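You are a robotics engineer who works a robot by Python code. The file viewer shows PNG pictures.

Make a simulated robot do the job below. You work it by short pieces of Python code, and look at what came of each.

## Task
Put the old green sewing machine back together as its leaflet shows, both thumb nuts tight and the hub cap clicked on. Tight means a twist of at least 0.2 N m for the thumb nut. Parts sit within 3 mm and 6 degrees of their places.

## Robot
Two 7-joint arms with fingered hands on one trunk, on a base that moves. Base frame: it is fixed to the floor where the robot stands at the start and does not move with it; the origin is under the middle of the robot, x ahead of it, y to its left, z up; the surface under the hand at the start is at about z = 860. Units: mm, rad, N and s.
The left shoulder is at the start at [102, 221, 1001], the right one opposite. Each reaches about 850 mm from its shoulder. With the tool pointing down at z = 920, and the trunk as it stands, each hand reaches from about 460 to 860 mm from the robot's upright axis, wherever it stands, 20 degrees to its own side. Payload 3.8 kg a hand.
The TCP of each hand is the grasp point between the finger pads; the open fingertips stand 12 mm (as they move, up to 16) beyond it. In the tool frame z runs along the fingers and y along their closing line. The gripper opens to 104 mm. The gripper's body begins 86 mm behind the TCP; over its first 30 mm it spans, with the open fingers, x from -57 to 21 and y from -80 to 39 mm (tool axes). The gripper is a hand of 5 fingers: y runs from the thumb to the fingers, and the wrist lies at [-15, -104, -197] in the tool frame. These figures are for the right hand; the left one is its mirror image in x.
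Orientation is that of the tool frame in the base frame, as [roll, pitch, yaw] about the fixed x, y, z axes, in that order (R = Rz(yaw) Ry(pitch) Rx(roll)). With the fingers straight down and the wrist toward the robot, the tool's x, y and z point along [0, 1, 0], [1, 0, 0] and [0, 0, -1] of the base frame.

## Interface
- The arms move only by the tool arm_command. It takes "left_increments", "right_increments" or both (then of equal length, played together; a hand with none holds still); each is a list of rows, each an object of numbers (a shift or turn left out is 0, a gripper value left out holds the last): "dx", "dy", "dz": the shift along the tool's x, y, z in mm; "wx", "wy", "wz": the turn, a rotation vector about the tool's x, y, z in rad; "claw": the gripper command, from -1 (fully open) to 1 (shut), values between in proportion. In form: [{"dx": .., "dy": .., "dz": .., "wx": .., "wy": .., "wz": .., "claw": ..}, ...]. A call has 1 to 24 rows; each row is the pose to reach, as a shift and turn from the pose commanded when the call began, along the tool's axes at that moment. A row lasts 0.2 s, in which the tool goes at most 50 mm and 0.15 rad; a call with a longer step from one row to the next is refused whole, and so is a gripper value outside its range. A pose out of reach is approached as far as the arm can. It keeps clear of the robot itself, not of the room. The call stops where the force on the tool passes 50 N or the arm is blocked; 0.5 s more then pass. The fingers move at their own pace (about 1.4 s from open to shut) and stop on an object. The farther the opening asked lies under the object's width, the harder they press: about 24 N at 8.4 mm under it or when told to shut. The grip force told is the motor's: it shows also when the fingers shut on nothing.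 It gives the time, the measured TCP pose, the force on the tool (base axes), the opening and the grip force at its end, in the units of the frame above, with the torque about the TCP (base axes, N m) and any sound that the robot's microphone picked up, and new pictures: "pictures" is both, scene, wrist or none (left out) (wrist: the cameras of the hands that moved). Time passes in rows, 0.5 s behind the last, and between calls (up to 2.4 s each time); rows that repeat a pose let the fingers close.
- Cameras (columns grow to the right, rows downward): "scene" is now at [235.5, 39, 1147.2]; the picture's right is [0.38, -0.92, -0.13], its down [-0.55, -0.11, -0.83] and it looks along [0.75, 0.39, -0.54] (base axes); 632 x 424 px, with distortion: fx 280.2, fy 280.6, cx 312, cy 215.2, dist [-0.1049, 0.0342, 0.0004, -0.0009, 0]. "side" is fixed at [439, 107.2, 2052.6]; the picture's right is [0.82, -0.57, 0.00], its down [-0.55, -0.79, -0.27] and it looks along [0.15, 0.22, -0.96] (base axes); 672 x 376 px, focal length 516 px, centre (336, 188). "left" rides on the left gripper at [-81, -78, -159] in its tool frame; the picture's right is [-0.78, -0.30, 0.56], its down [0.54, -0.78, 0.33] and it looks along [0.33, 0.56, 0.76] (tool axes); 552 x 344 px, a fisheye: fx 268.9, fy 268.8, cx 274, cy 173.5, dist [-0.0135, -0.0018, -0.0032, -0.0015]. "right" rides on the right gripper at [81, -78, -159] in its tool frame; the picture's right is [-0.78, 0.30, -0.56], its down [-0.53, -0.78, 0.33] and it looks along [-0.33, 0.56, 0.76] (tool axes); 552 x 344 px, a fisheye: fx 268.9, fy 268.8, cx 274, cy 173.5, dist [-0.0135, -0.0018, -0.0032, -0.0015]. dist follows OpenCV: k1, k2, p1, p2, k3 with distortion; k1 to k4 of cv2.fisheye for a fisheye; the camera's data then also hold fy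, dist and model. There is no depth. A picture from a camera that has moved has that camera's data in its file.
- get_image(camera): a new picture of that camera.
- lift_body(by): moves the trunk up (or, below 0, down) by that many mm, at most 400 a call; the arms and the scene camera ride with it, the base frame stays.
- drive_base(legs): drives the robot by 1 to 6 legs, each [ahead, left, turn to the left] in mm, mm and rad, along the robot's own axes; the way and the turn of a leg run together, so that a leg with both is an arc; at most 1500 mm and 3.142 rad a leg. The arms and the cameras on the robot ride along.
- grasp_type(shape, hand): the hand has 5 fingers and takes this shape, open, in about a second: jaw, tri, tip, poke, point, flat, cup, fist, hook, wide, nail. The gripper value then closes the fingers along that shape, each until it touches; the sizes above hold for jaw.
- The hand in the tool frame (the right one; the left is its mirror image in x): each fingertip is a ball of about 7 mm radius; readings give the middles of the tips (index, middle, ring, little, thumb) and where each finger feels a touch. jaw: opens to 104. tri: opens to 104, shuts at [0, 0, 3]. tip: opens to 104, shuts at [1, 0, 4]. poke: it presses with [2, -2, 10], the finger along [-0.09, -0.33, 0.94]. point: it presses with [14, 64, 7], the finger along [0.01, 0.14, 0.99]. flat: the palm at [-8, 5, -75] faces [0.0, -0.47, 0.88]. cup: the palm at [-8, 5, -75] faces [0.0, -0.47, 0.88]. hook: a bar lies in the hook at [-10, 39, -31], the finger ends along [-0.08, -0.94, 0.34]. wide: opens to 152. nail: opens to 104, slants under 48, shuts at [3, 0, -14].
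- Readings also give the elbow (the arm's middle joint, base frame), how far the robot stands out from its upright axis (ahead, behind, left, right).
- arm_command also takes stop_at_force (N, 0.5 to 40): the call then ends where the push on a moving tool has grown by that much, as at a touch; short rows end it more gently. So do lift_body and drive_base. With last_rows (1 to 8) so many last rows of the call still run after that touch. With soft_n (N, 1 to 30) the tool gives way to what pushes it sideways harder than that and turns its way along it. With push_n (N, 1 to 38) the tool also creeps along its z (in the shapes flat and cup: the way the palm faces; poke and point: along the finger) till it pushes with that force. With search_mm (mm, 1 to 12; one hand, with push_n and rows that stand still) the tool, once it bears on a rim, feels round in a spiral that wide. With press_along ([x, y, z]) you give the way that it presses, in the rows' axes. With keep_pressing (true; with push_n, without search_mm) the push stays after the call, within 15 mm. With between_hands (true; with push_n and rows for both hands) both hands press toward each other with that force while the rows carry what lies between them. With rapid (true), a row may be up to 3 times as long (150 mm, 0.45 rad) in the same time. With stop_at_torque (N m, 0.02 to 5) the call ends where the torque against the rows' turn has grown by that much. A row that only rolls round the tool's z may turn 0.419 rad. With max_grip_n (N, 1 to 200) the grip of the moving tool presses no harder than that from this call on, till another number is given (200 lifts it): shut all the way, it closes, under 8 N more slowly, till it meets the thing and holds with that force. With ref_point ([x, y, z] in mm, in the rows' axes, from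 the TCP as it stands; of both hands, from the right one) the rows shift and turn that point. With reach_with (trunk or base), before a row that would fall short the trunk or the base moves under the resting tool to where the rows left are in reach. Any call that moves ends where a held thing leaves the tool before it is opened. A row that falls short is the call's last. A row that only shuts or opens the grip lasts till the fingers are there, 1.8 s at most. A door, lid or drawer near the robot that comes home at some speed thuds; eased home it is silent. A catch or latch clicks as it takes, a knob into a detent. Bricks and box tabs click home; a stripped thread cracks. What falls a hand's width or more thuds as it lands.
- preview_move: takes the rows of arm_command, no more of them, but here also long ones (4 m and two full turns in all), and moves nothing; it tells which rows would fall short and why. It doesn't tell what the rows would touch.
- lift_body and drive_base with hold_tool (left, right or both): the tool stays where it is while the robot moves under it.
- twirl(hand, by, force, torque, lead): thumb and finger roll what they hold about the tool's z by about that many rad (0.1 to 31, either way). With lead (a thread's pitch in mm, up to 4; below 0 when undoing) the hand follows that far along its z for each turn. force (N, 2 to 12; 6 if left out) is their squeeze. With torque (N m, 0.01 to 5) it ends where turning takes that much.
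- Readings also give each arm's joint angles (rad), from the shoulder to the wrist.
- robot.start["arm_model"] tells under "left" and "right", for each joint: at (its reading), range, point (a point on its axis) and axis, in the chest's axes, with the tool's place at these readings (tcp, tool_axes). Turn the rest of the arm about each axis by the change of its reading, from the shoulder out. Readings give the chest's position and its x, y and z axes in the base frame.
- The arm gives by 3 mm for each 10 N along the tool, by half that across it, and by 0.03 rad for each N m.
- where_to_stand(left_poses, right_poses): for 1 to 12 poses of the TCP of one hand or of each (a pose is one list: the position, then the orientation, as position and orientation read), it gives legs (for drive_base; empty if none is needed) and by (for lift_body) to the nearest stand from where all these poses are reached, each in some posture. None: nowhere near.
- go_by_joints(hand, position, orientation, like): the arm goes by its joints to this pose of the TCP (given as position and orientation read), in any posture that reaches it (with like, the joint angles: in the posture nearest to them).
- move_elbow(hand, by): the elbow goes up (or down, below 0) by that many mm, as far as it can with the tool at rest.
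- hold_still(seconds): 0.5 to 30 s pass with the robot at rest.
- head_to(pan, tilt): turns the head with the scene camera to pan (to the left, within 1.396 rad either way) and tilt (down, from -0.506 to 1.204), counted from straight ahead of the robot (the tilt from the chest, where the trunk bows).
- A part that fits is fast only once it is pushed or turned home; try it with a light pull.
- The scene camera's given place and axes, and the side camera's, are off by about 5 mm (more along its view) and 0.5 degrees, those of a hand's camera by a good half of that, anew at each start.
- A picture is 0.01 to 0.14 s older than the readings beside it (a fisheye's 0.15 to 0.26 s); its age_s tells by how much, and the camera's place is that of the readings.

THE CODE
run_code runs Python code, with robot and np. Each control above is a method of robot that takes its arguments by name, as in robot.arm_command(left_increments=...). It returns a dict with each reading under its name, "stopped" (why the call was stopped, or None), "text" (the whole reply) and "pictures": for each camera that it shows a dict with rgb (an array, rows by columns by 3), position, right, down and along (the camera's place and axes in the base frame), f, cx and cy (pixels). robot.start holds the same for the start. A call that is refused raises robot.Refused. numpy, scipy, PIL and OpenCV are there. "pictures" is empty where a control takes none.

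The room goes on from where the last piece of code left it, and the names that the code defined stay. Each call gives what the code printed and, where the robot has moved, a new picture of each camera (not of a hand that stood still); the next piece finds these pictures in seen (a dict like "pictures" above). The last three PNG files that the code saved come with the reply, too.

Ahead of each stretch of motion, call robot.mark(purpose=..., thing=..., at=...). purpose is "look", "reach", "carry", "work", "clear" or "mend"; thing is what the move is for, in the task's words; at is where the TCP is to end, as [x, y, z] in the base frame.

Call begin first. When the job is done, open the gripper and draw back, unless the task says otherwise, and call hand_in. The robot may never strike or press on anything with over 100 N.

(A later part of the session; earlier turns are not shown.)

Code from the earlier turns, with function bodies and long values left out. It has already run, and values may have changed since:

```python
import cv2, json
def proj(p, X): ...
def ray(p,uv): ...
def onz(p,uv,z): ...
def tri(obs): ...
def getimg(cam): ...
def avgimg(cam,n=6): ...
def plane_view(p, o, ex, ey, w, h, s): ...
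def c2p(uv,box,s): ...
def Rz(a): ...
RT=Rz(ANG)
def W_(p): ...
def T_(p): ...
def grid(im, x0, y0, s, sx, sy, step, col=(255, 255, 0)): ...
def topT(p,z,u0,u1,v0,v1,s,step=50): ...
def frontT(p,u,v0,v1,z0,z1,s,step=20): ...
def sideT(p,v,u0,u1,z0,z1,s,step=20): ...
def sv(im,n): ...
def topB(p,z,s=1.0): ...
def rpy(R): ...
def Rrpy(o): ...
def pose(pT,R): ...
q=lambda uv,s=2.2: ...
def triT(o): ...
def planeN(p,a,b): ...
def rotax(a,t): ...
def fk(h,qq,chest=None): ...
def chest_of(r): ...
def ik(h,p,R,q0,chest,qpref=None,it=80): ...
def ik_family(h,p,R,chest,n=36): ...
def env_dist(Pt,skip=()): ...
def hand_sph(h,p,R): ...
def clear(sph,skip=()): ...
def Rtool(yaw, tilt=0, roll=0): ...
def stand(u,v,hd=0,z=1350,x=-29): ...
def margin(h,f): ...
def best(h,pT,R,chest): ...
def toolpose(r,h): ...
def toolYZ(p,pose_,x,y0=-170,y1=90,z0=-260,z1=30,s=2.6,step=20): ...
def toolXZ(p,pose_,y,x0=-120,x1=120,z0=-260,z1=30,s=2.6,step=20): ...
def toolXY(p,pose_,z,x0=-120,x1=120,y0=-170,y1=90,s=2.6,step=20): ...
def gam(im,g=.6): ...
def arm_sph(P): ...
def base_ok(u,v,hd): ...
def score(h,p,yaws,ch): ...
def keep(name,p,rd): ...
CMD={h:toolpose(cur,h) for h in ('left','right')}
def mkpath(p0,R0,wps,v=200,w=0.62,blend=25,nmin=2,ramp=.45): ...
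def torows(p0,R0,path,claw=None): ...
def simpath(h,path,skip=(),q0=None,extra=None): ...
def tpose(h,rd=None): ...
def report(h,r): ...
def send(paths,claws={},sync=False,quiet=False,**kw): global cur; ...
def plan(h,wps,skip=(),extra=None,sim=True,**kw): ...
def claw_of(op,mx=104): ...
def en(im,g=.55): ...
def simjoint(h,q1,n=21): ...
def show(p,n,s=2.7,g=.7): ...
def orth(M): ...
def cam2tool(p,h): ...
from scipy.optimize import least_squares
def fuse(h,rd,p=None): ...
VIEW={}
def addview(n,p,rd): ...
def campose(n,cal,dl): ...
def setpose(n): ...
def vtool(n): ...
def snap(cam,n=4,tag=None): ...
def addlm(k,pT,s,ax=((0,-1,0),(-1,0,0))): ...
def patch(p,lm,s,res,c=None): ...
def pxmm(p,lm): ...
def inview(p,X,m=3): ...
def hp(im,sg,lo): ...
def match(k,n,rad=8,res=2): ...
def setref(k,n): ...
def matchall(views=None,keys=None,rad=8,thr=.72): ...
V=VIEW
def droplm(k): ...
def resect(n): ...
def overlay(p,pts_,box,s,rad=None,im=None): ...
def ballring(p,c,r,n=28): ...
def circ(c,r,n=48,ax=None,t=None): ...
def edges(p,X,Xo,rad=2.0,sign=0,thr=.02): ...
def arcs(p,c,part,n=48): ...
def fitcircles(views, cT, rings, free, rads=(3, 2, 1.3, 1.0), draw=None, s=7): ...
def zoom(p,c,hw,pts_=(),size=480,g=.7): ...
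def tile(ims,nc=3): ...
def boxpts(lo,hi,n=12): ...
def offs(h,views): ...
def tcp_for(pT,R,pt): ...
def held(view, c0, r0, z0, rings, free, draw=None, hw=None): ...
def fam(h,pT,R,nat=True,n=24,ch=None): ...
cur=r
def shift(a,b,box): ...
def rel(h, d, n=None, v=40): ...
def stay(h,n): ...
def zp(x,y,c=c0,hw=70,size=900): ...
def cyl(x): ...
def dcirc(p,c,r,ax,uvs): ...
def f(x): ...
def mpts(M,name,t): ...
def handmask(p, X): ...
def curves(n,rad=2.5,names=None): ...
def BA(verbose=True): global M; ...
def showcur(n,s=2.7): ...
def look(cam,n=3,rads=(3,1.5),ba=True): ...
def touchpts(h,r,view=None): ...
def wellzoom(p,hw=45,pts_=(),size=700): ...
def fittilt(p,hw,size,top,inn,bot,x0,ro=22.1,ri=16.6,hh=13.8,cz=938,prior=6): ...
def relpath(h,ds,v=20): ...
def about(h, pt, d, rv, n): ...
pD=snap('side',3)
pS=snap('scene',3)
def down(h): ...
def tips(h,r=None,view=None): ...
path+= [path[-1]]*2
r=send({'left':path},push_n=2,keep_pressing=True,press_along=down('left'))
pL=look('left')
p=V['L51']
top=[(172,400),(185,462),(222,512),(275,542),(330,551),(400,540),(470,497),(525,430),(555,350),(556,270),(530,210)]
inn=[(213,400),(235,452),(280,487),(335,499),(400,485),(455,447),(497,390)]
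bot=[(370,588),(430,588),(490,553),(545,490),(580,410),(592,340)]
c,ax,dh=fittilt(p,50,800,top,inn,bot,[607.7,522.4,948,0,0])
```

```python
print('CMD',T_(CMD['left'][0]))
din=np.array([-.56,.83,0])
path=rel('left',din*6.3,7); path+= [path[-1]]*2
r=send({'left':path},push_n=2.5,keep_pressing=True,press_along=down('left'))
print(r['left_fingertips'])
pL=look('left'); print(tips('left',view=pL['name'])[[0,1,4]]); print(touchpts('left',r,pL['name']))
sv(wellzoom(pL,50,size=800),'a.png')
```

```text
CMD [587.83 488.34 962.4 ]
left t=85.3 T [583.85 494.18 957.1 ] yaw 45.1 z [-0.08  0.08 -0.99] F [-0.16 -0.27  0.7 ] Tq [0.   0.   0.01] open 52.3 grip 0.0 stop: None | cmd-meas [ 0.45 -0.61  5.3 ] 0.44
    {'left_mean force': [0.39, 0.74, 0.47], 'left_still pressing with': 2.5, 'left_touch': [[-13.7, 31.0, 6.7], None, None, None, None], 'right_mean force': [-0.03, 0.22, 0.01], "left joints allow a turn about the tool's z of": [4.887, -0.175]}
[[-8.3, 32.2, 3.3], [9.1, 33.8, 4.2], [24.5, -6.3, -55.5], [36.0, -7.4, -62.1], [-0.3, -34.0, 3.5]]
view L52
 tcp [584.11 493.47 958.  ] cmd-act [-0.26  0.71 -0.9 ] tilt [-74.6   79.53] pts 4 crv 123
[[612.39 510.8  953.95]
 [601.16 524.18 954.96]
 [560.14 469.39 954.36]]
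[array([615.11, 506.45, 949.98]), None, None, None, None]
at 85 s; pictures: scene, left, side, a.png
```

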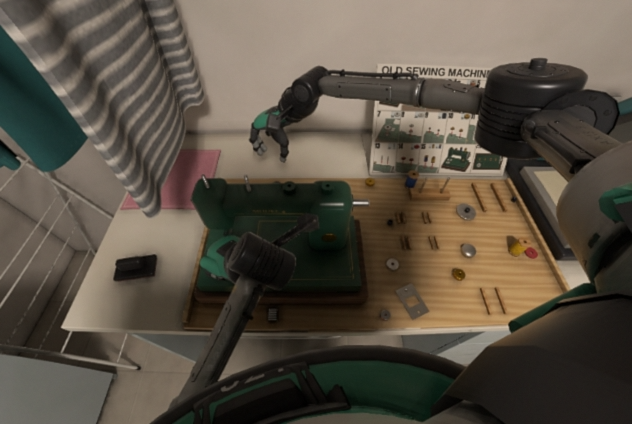

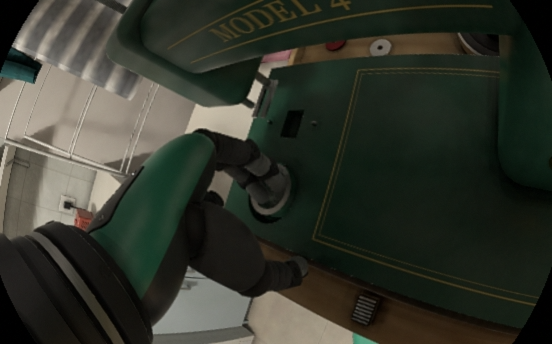

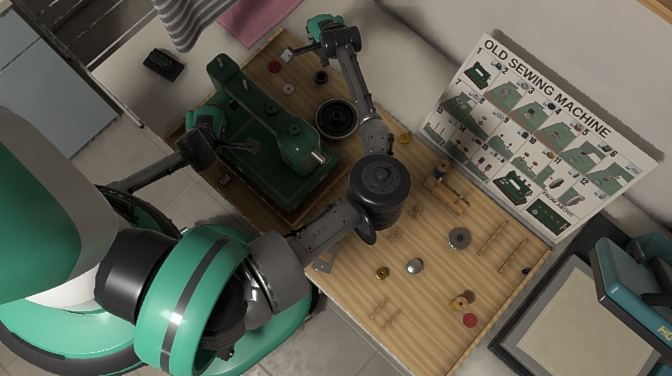

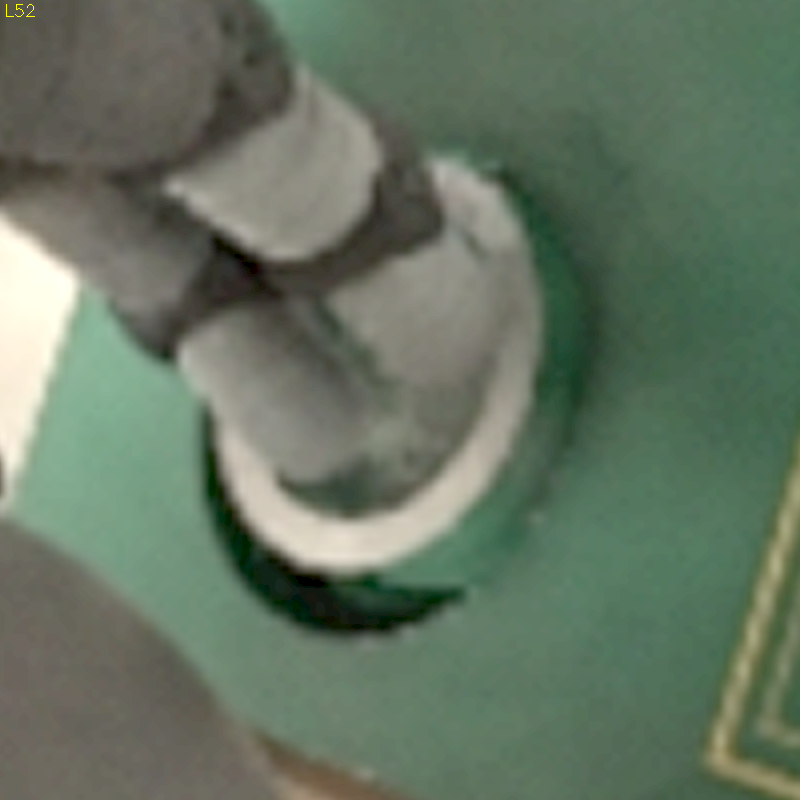

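```python
pL=look('left'); p=pL
print(tips('left',view=pL['name'])[[0,1,4]])
def fitrace(p,x0,arcs_=None,draw='a.png',rads=(2.5,1.5,1.),zprior=None,hw=50):
    # edge fit of the race; arcs in degrees of tray angle
    x=np.array(x0,float)
    def ring(x,r,dz,t):
        c,ax=cyl(x); a=RT[:,0]-ax*(ax@RT[:,0]); a/=np.linalg.norm(a); b=np.cross(ax,a); return c+dz*ax+r*(np.cos(t)[:,None]*a+np.sin(t)[:,None]*b)
    for rad in rads:
        E=[]
        for (r_,dz,a0,a1,sg) in arcs_:
            t=np.radians(np.arange(a0,a1,4.)); uv,nr,ok=edges(p,ring(x,r_,dz,t),ring(x,r_+1,dz,t),rad,sg); E.append((r_,dz,t[ok],uv[ok],nr[ok]))
        def f(x):
            o=[((proj(p,ring(x,r_,dz,t))-uv)*nr).sum(1) for r_,dz,t,uv,nr in E if len(t)]
            if zprior: o.append([(x[2]-zprior[0])/zprior[1]*.25])
            return np.concatenate(o)
        so=least_squares(f,x,x_scale=[1,1,1,.03,.03],loss='soft_l1',f_scale=.25); x=so.x
    print(x,'n',len(so.fun),'med %.2f'%np.median(np.abs(so.fun)),'tilt %.1f'%np.degrees(np.hypot(x[3],x[4])))
    c,ax=cyl(x); print(' bottom centre off',T_(c-13.8*ax)-[605.7,526.4,934.3])
    if draw: sv(wellzoom(p,hw,[circ(c,22.1,40,ax),circ(c,16.6,40,ax),circ(c-13.8*ax,22.1,40,ax),circ(W_([605.7,526.4,941.6]),26.5,40)],size=800),draw)
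    return x
sv(wellzoom(p,50,[circ(W_([607.7,522.4,948.1]),22.1,36),circ(W_([607.7,522.4,948.1]),16.6,36),circ(W_([607.7,522.4,948.1]),22.1,t=np.radians([0,90,180])),circ(W_([605.7,526.4,941.6]),26.5,40)],size=800),'a.png')
```

```text
view L53
 tcp [584.11 493.53 957.96] cmd-act [-0.26  0.65 -0.86] tilt [-74.61  79.42] pts 4 crv 122
[[612.39 510.86 953.91]
 [601.16 524.24 954.91]
 [560.13 469.45 954.32]]
at 85 s; pictures: a.png
```

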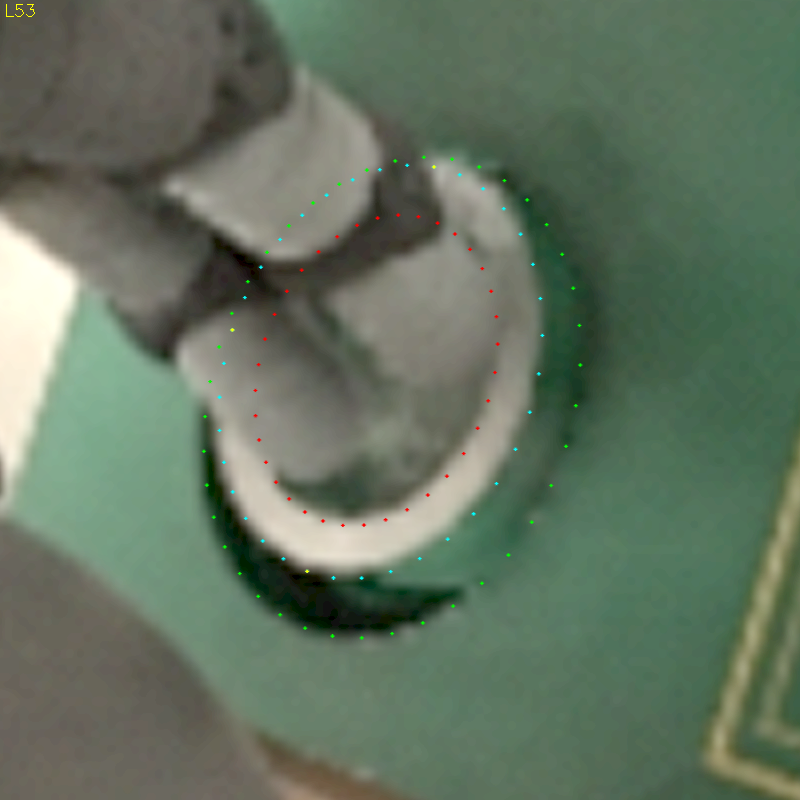

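```python
A=[(22.1,0,120,270,-1),(22.1,0,290,360,-1),(16.6,0,150,270,1)]
x=fitrace(V['L53'],[608,522.4,948.1,0,0],A,zprior=(948.1,.5))
x=fitrace(V['L48'],[608,522.4,948.1,0,0],A,zprior=(948.1,.5),draw='b.png')
x=fitrace(V['L51'],[611,520,955.5,.22,-.3],[(22.1,0,100,270,-1),(16.6,0,130,270,1)],zprior=(955.3,.7),draw='c.png')
```

```text
[608.32 521.07 950.35   0.01  -0.  ] n 86 med 0.15 tilt 0.8
 bottom centre off [ 2.43 -5.31  2.26]
[607.42 521.18 951.09   0.08   0.06] n 77 med 0.18 tilt 5.7
 bottom centre off [ 0.58 -5.98  3.06]
[609.5  520.7  952.7    0.19  -0.24] n 76 med 0.23 tilt 17.5
 bottom centre off [ 1.15 -2.45  5.25]
at 85 s; pictures: a.png, b.png, c.png
```

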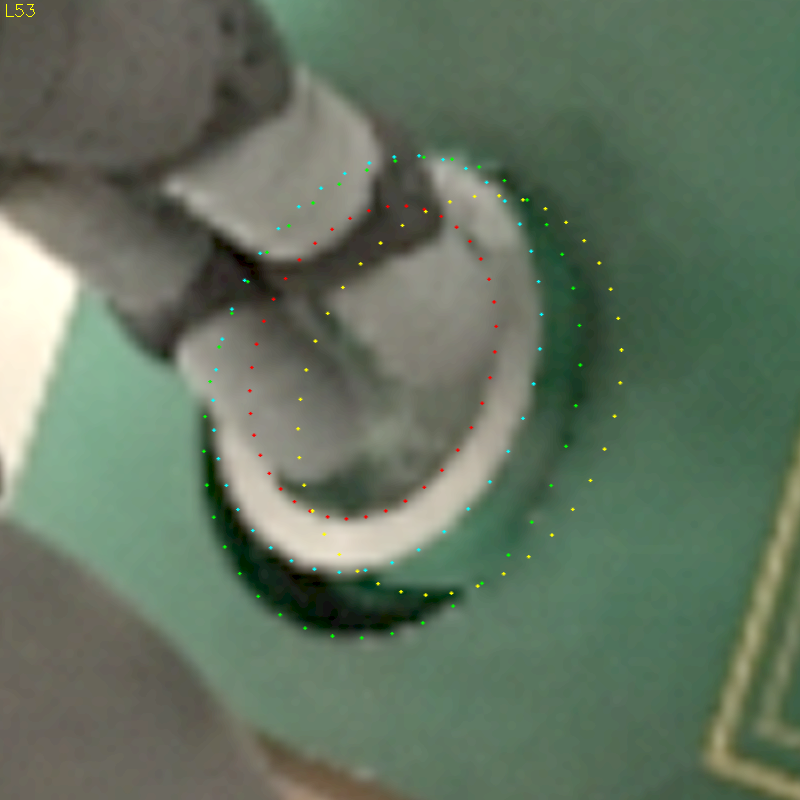

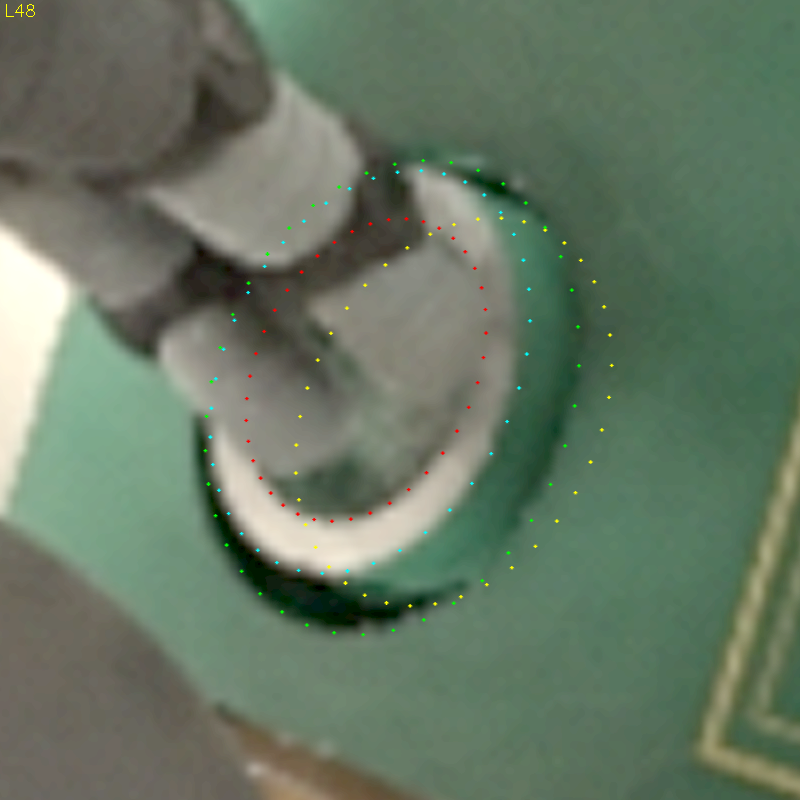

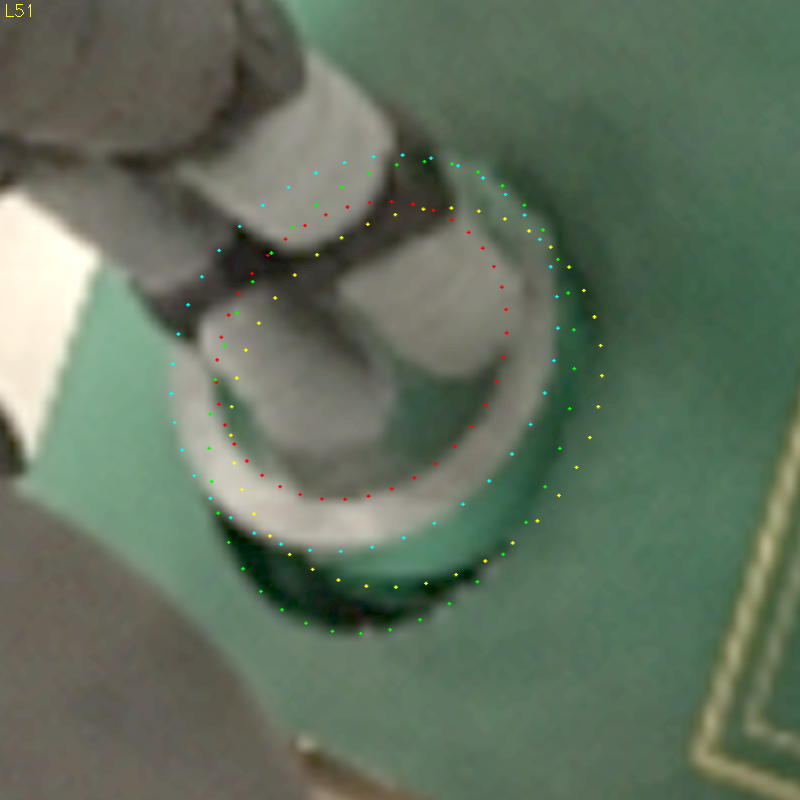

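```python
t_,R_=vtool('L53'); CMD['left']=(t_.copy(),CMD['left'][1])
path=relpath('left',[[0,0,3.2],[.6,-2.2,5.5],[2.8,-7.2,6.1]],v=12); path+=[path[-1]]*2; print(len(path))
r=send({'left':path})
print(r['left_fingertips'])
pL=look('left'); print(tips('left',view=pL['name'])[[0,1,4]]); print(touchpts('left',r,pL['name']))
x=fitrace(pL,[608,522.4,950,0,0],[(22.1,0,120,260,-1),(16.6,0,120,260,1)],zprior=(949.5,.5))
```

```text
8
left t=87.0 T [586.35 486.64 961.4 ] yaw 45.3 z [-0.07  0.08 -0.99] F [-0.33  0.79  0.5 ] Tq [ 0.03 -0.02  0.08] open 51.7 grip 0.0 stop: None | cmd-meas [ 0.57 -0.31  2.66] 0.26
    {'left_mean force': [-1.36, 1.43, 0.92], 'left_touch': [[-13.2, 33.8, 12.7], None, None, None, None], 'right_mean force': [0.23, -0.01, 0.0], "left joints allow a turn about the tool's z of": [4.887, -0.175]}
[[-8.0, 32.7, 3.2], [9.1, 33.8, 4.2], [24.5, -6.3, -55.5], [36.0, -7.4, -62.1], [-0.3, -34.0, 3.5]]
view L54
 tcp [586.26 486.95 962.62] cmd-act [ 0.65 -0.62  1.44] tilt [-75.62  79.16] pts 3 crv 114
[[614.66 504.87 958.67]
 [603.26 517.68 959.55]
 [562.31 462.83 959.  ]]
[array([618.39, 502.77, 948.66]), None, None, None, None]
[609.02 522.47 949.66   0.03  -0.16] n 34 med 0.38 tilt 9.5
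 bottom centre off [ 2.95 -1.67  1.75]
at 87 s; pictures: scene, left, side, a.png
```

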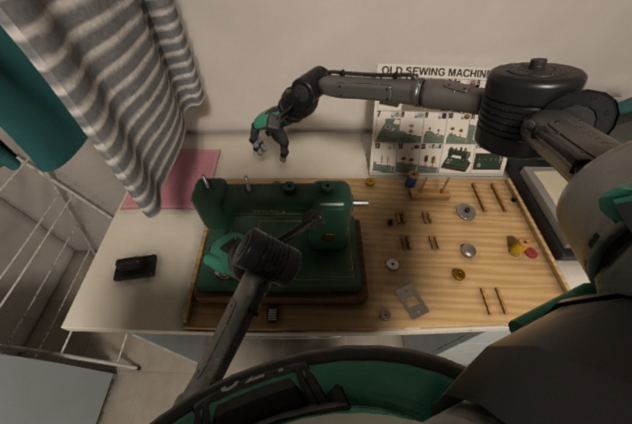

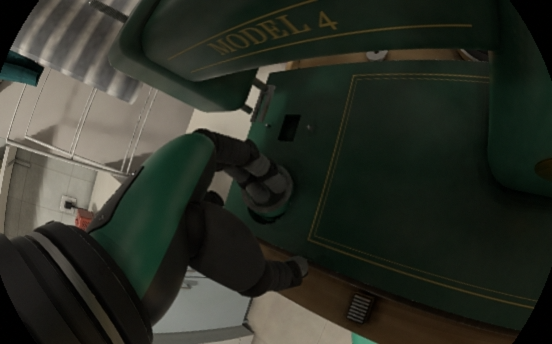

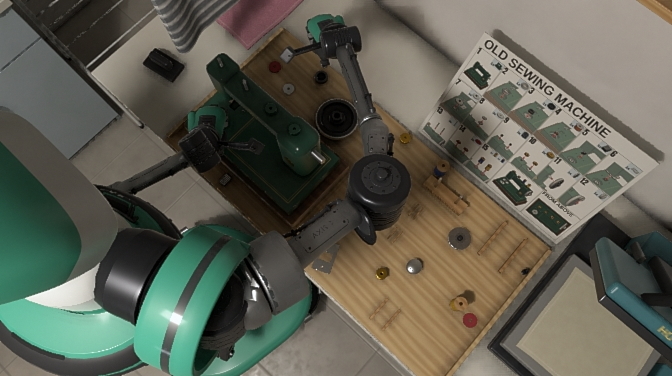

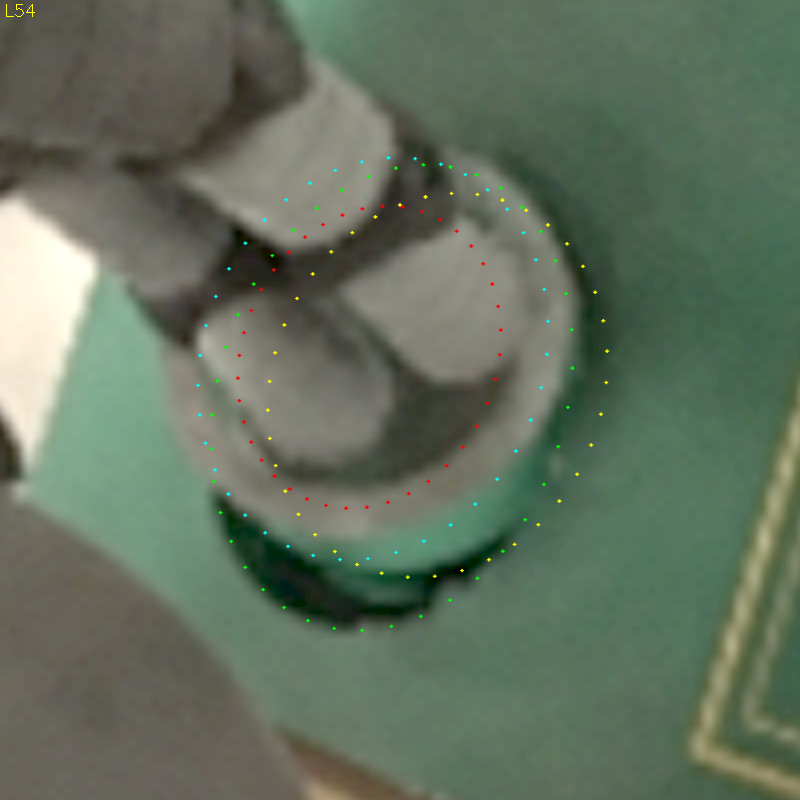

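```python
p=V['L54']
x=fitrace(p,[611,518,955,.25,-.4],[(22.1,0,100,360,-1),(16.6,0,130,270,1)],rads=(4,3,2,1.2),zprior=None)
c,ax=cyl(x); aT=T_(ax); th=np.arccos(aT[2]); dh=-aT[:2]/np.linalg.norm(aT[:2]); e_=np.r_[dh*np.cos(th),np.sin(th)]
for nm,pt in [('high top',T_(c)+22.1*e_),('high bot',T_(c)+22.1*e_-13.8*aT),('low top',T_(c)-22.1*e_),('low inner',T_(c)-16.6*e_),('low bot',T_(c)-22.1*e_-13.8*aT)]: print('  ',nm,pt,'radial %.1f'%((pt[:2]-[605.7,526.4])@dh))
print(dh)
pD=snap('side',3); sv(wellzoom(pD,22,[circ(c,22.1,24,ax)],size=700),'b.png')
```

```text
[610.77 516.8  956.6    0.2   -0.39] n 79 med 0.25 tilt 25.3
 bottom centre off [ 2.27 -4.33  9.86]
   high top [601.42 534.41 966.16] radial 9.1
   high bot [598.63 539.68 953.71] radial 15.0
   low top [620.11 499.2  947.05] radial -30.8
   low inner [617.78 503.58 949.43] radial -25.8
   low bot [617.31 504.47 934.61] radial -24.8
[-0.47  0.88]
view D55
at 87 s; pictures: a.png, b.png
```

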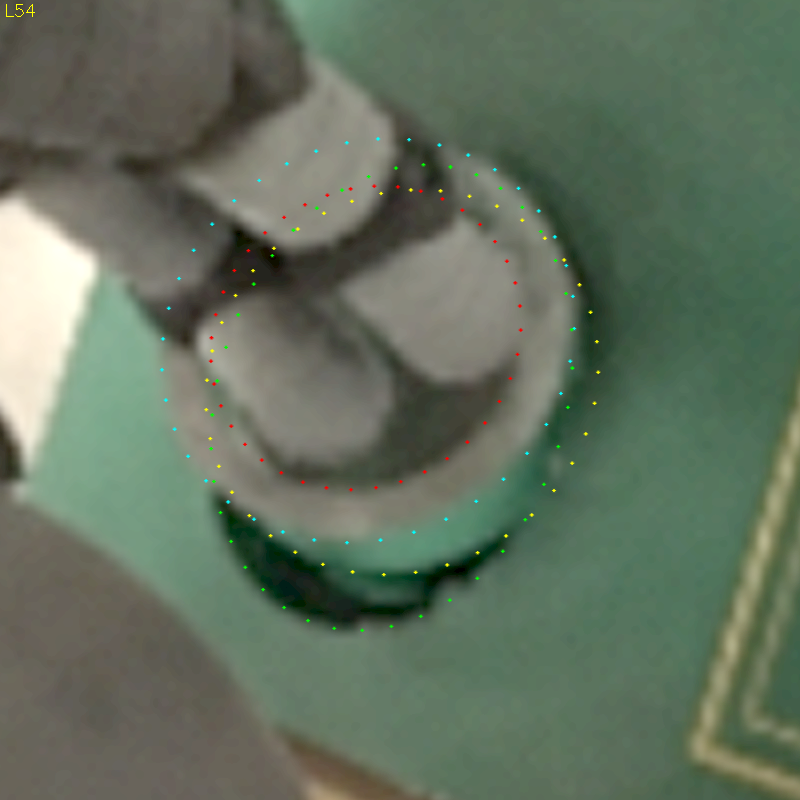

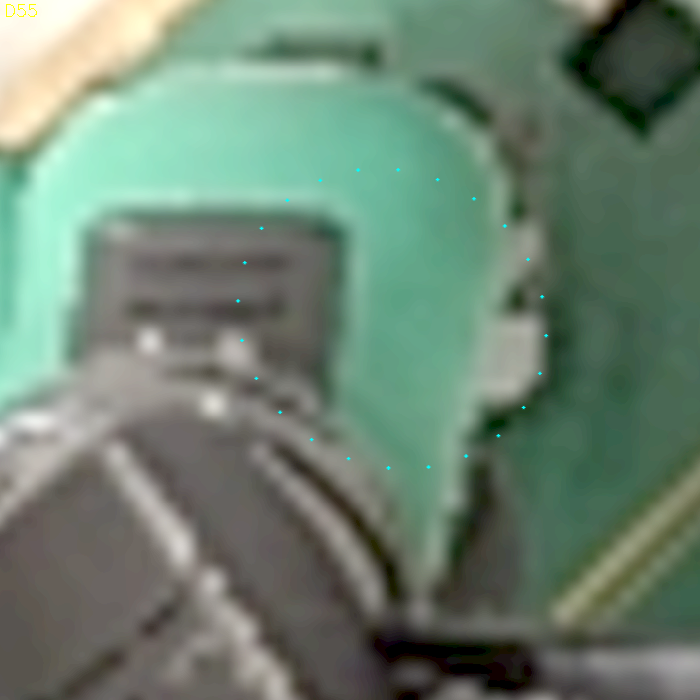

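```python
t_,R_=vtool('L54'); CMD['left']=(t_.copy(),CMD['left'][1])
din=np.array([-.47,.88,0])
path=stay('left',2)+rel('left',din*4.5,6); path+= [path[-1]]*2
r=send({'left':path},push_n=5,keep_pressing=True,press_along=down('left'))
print(r['left_fingertips'])
pL=look('left'); print(tips('left',view=pL['name'])[[0,1,4]]); print(touchpts('left',r,pL['name']))
def racepts(x):
    c,ax=cyl(x); aT=T_(ax); th=np.arccos(aT[2]); dh=-aT[:2]/np.linalg.norm(aT[:2]); e_=np.r_[dh*np.cos(th),np.sin(th)]
    for nm,pt in [('high top',T_(c)+22.1*e_),('high bot',T_(c)+22.1*e_-13.8*aT),('low top',T_(c)-22.1*e_),('low inner',T_(c)-16.6*e_),('low bot',T_(c)-22.1*e_-13.8*aT)]: print('  ',nm,pt,'radial %.1f'%((pt[:2]-[605.7,526.4])@dh))
    print(dh)
x=fitrace(pL,[608,522,952,.07,-.14],[(22.1,0,120,360,-1),(16.6,0,150,270,1)],rads=(4,3,2,1.2)); racepts(x)
```

```text
left t=89.7 T [586.25 488.92 954.1 ] yaw 44.9 z [-0.07  0.08 -0.99] F [ 2.14 -3.67  4.1 ] Tq [ 0.03 -0.07 -0.16] open 51.8 grip 0.0 stop: None | cmd-meas [-2.1   1.98  8.52] 0.45
    {'left_mean force': [2.66, -3.33, 3.66], 'left_still pressing with': 5, 'left_touch': [[-5.2, 34.1, 10.7], [4.1, 31.0, 8.6], None, None, None], 'right_mean force': [-0.04, -0.15, 0.13], "left joints allow a turn about the tool's z of": [4.887, -0.175]}
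[[-8.1, 31.3, 3.2], [9.1, 33.8, 4.2], [24.5, -6.3, -55.5], [36.0, -7.4, -62.1], [-0.3, -34.0, 3.5]]
view L56
 tcp [585.76 488.2  953.22] cmd-act [0.49 0.72 0.88] tilt [-68.83  79.66] pts 5 crv 110
[[613.41 504.82 949.42]
 [603.04 518.78 950.25]
 [561.62 464.29 949.46]]
[array([612.85, 509.43, 942.29]), array([604.26, 513.63, 945.33]), None, None, None]
[607.31 516.96 951.58   0.09   0.14] n 53 med 0.38 tilt 9.6
 bottom centre off [  0.37 -11.38   3.68]
   high top [595.49 498.65 955.27] radial 28.8
   high bot [594.24 496.72 941.66] radial 31.1
   low top [619.14 535.26 947.9 ] radial -14.7
   low inner [616.2  530.71 948.81] radial -9.3
   low bot [617.89 533.33 934.29] radial -12.4
[-0.54 -0.84]
at 90 s; pictures: scene, left, side, a.png
```

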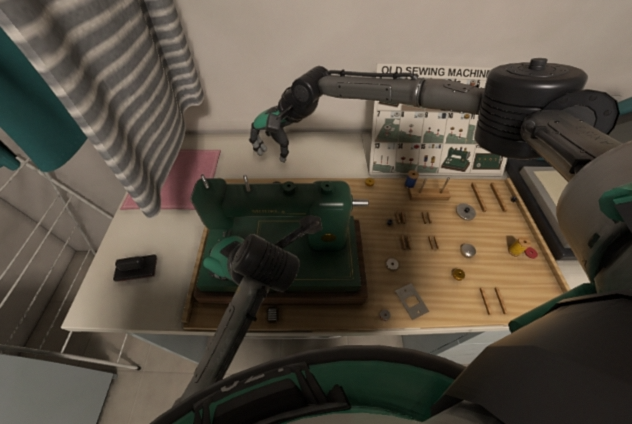

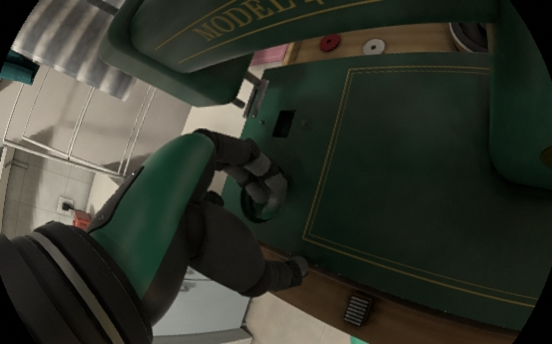

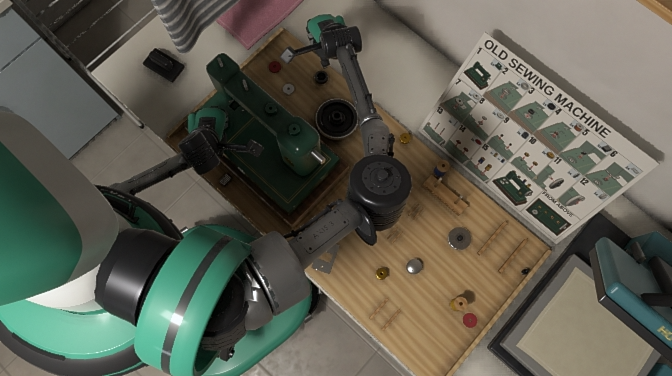

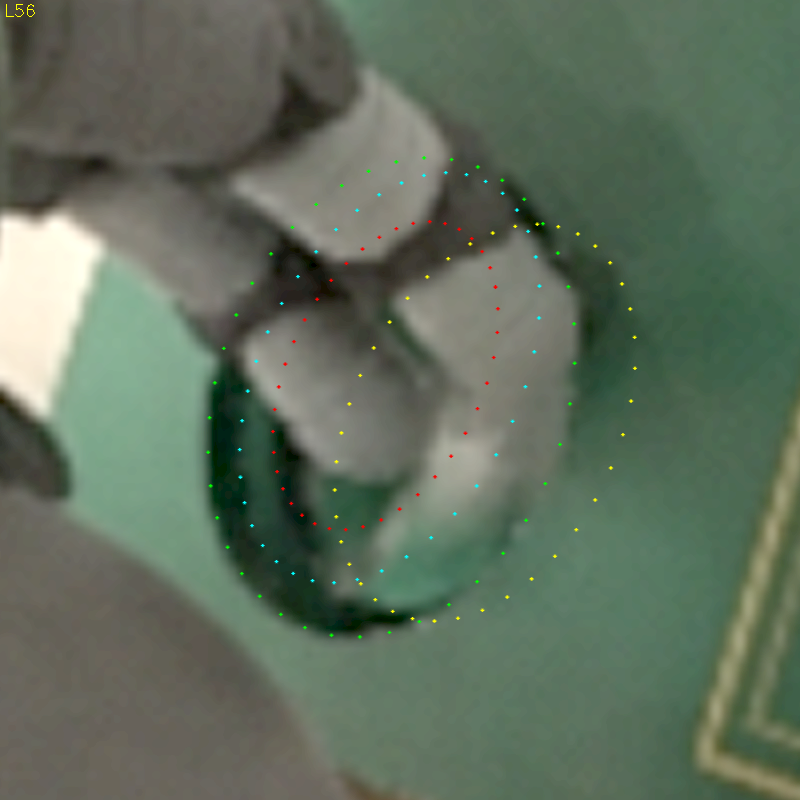

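```python
pL=snap('left',8); pD=snap('side',4); pS=snap('scene',4)
c0_=proj(pL,W_([605.7,526.4,938]))
im=zoom(pL,c0_,36,[],1000,.5); sv(im,'a.png')
sv(tile([wellzoom(pD,22,size=600),wellzoom(pS,30,size=600)]),'b.png')
print(T_(pL['position']))
```

```text
view L57
view D58
view S59
[ 599.79  362.8  1105.09]
at 90 s; pictures: a.png, b.png
```

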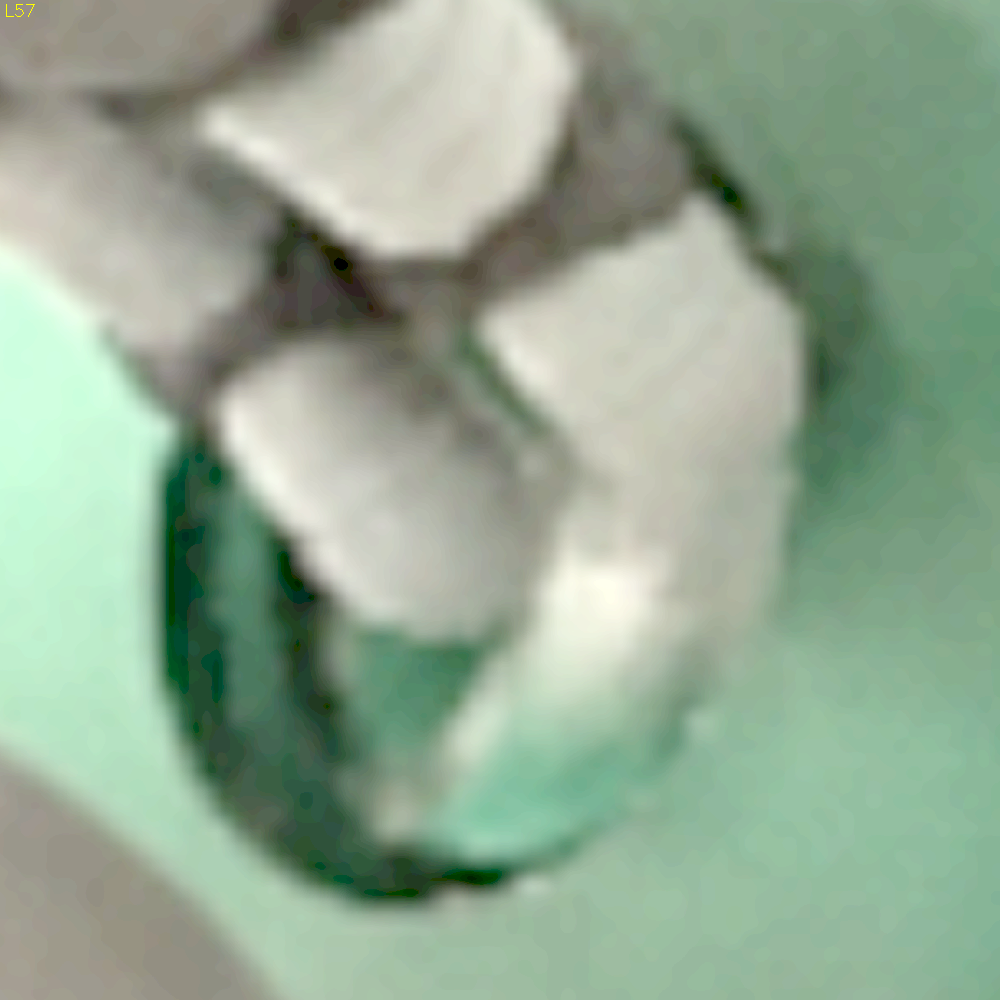

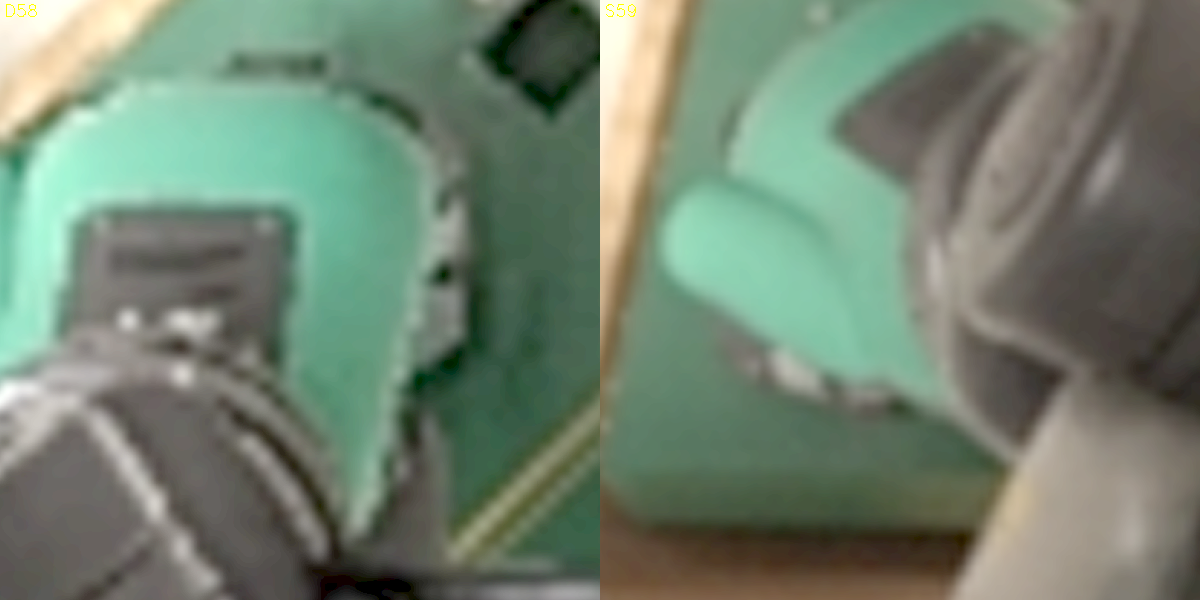

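```python
p=V['L56']; p2=dict(p); p2['rgb']=V['L57']['rgb']
ims=[]
for th,hd in [(25,-65),(30,-65),(35,-65),(30,-80),(30,-50),(40,-65)]:
    t=np.radians(th); dh=np.array([np.cos(np.radians(hd)),np.sin(np.radians(hd)),0]); zl=935.3
    xx=2*(22.4-22.1*np.cos(t))/np.sin(t)**2
    chord=np.array([605.7,526.4,zl])+dh*(xx-22.4); e_=dh*np.cos(t)+[0,0,np.sin(t)]; aT=-dh*np.sin(t)+[0,0,np.cos(t)]
    cb=chord-e_*(xx*np.cos(t)-22.1); ct=cb+13.8*aT; ax=W_(aT)
    im=zoom(p2,c0_,36,[circ(W_(ct),22.1,40,ax),circ(W_(ct),16.6,40,ax),circ(W_(cb),22.1,40,ax)],600,.5); cv2.putText(im,'%d %d'%(th,hd),(5,45),0,.8,(0,0,255),2); ims.append(im)
sv(tile(ims),'a.png')
```

```text
at 90 s; pictures: a.png
```

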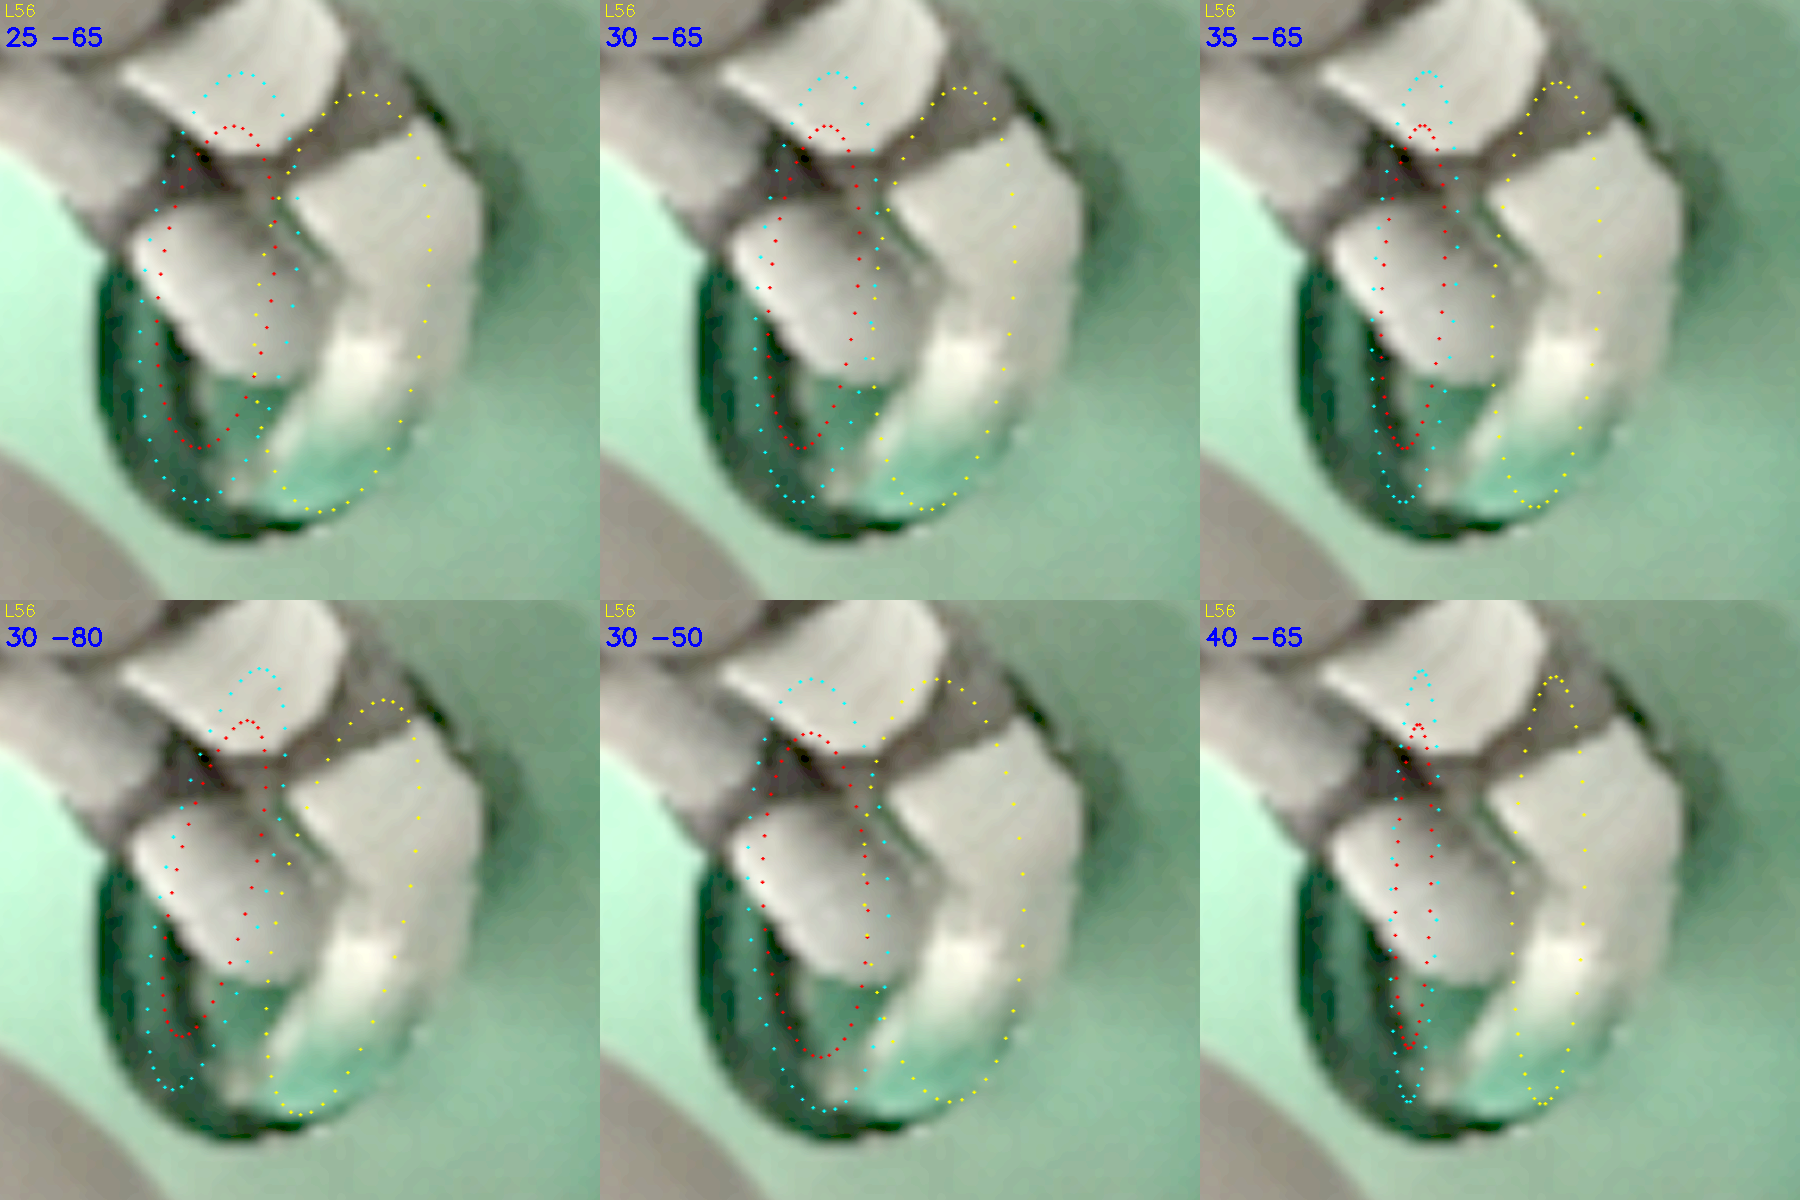

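```python
def drawc(ct,aT,lab,size=600):
    ax=W_(aT); im=zoom(p2,c0_,36,[circ(W_(ct),22.1,40,ax),circ(W_(ct),16.6,40,ax),circ(W_(ct-13.8*aT),22.1,40,ax)],size,.5); cv2.putText(im,lab,(5,45),0,.8,(0,0,255),2); return im
ims=[]
for th,hd,zc,off in [(15,-70,936,0),(20,-70,933,0),(25,-70,932,0),(25,-70,928,0),(30,-70,928,0),(25,-85,929,0)]:
    t=np.radians(th); dh=np.array([np.cos(np.radians(hd)),np.sin(np.radians(hd)),0])
    e_=dh*np.cos(t)+[0,0,np.sin(t)]; aT=-dh*np.sin(t)+[0,0,np.cos(t)]
    cb=np.array([605.7,526.4,zc])+dh*(-22.4+22.1*np.cos(t)+13.8*np.sin(t)+off); ct=cb+13.8*aT
    ims.append(drawc(ct,aT,'%d %d %d'%(th,hd,zc))); print(th,'high top',ct+22.1*e_,'high inner',ct+16.6*e_,'high bot',cb+22.1*e_,'low bot',cb-22.1*e_)
sv(tile(ims),'a.png')
```

```text
15 high top [612.64 507.33 955.05] high inner [610.82 512.32 953.63] high bot [613.86 503.97 941.72] low bot [599.26 544.09 930.28]
20 high top [612.24 508.42 953.53] high inner [610.48 513.28 951.65] high bot [613.86 503.98 940.56] low bot [599.65 543.01 925.44]
25 high top [611.74 509.81 953.85] high inner [610.03 514.49 951.52] high bot [613.73 504.33 941.34] low bot [600.03 541.97 922.66]
25 high top [611.74 509.81 949.85] high inner [610.03 514.49 947.52] high bot [613.73 504.33 937.34] low bot [600.03 541.97 918.66]
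30 high top [611.13 511.48 951.  ] high inner [609.5  515.96 948.25] high bot [613.49 505.   939.05] low bot [600.4  540.97 916.95]
25 high top [607.24 508.81 950.85] high inner [606.8  513.77 948.52] high bot [607.75 503.   938.34] low bot [604.26 542.9  919.66]
at 90 s; pictures: a.png
```

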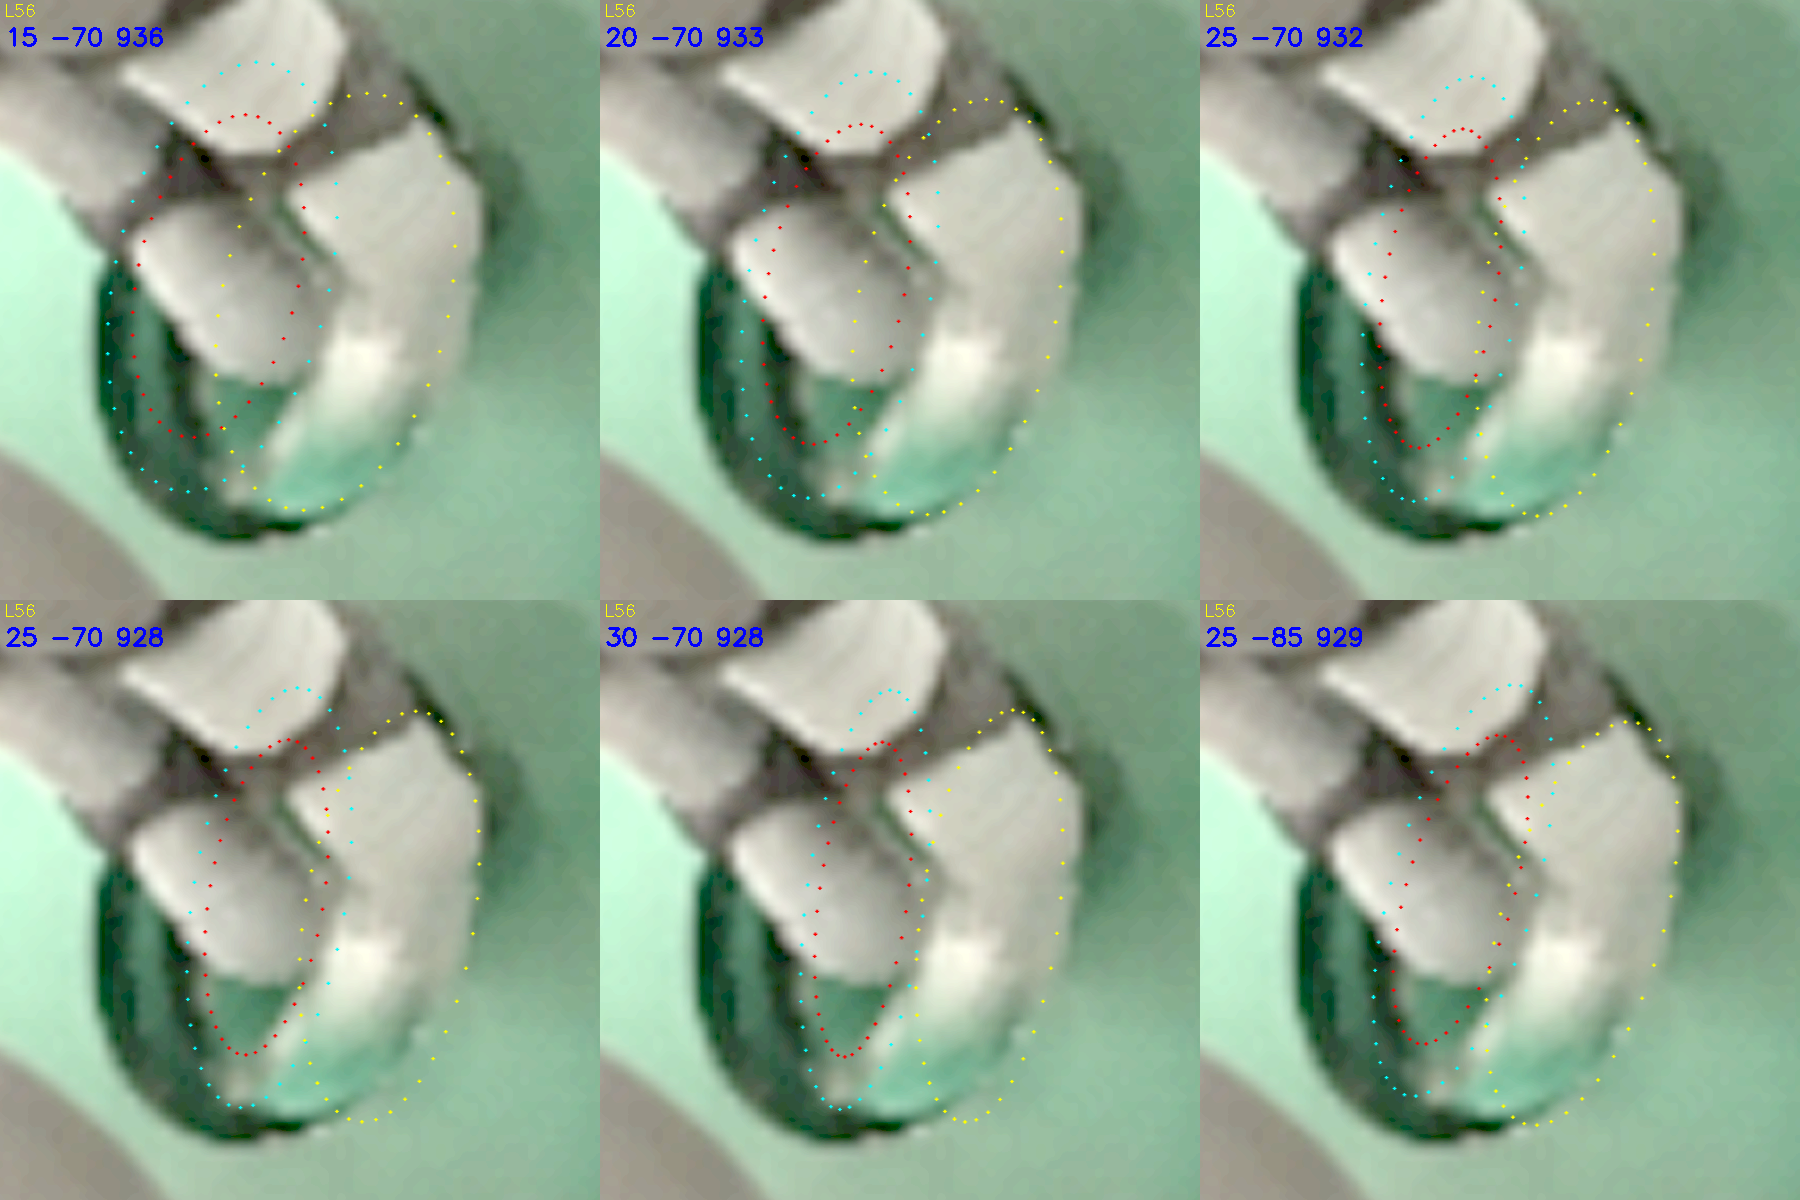

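```python
names=[n for n in VIEW if n[0]=='L']; print(names)
ims=[]
for n in names[-20:]:
    try:
        p=V[n]; d=np.linalg.norm(np.array(p['position'])-W_([605.7,526.4,938])); ims.append(wellzoom(p,42*230/d,size=400))
    except Exception as e: print(n,e)
sv(tile(ims,5),'a.png')
```

```text
['L0', 'L3', 'L5', 'L13', 'L16', 'L17', 'L18', 'L19', 'L20', 'L21', 'L24', 'L27', 'L28', 'L30', 'L31', 'L32', 'L34', 'L35', 'L37', 'L39', 'L40', 'L42', 'L44', 'L46', 'L48', 'L51', 'L52', 'L53', 'L54', 'L56', 'L57']
at 90 s; pictures: a.png
```

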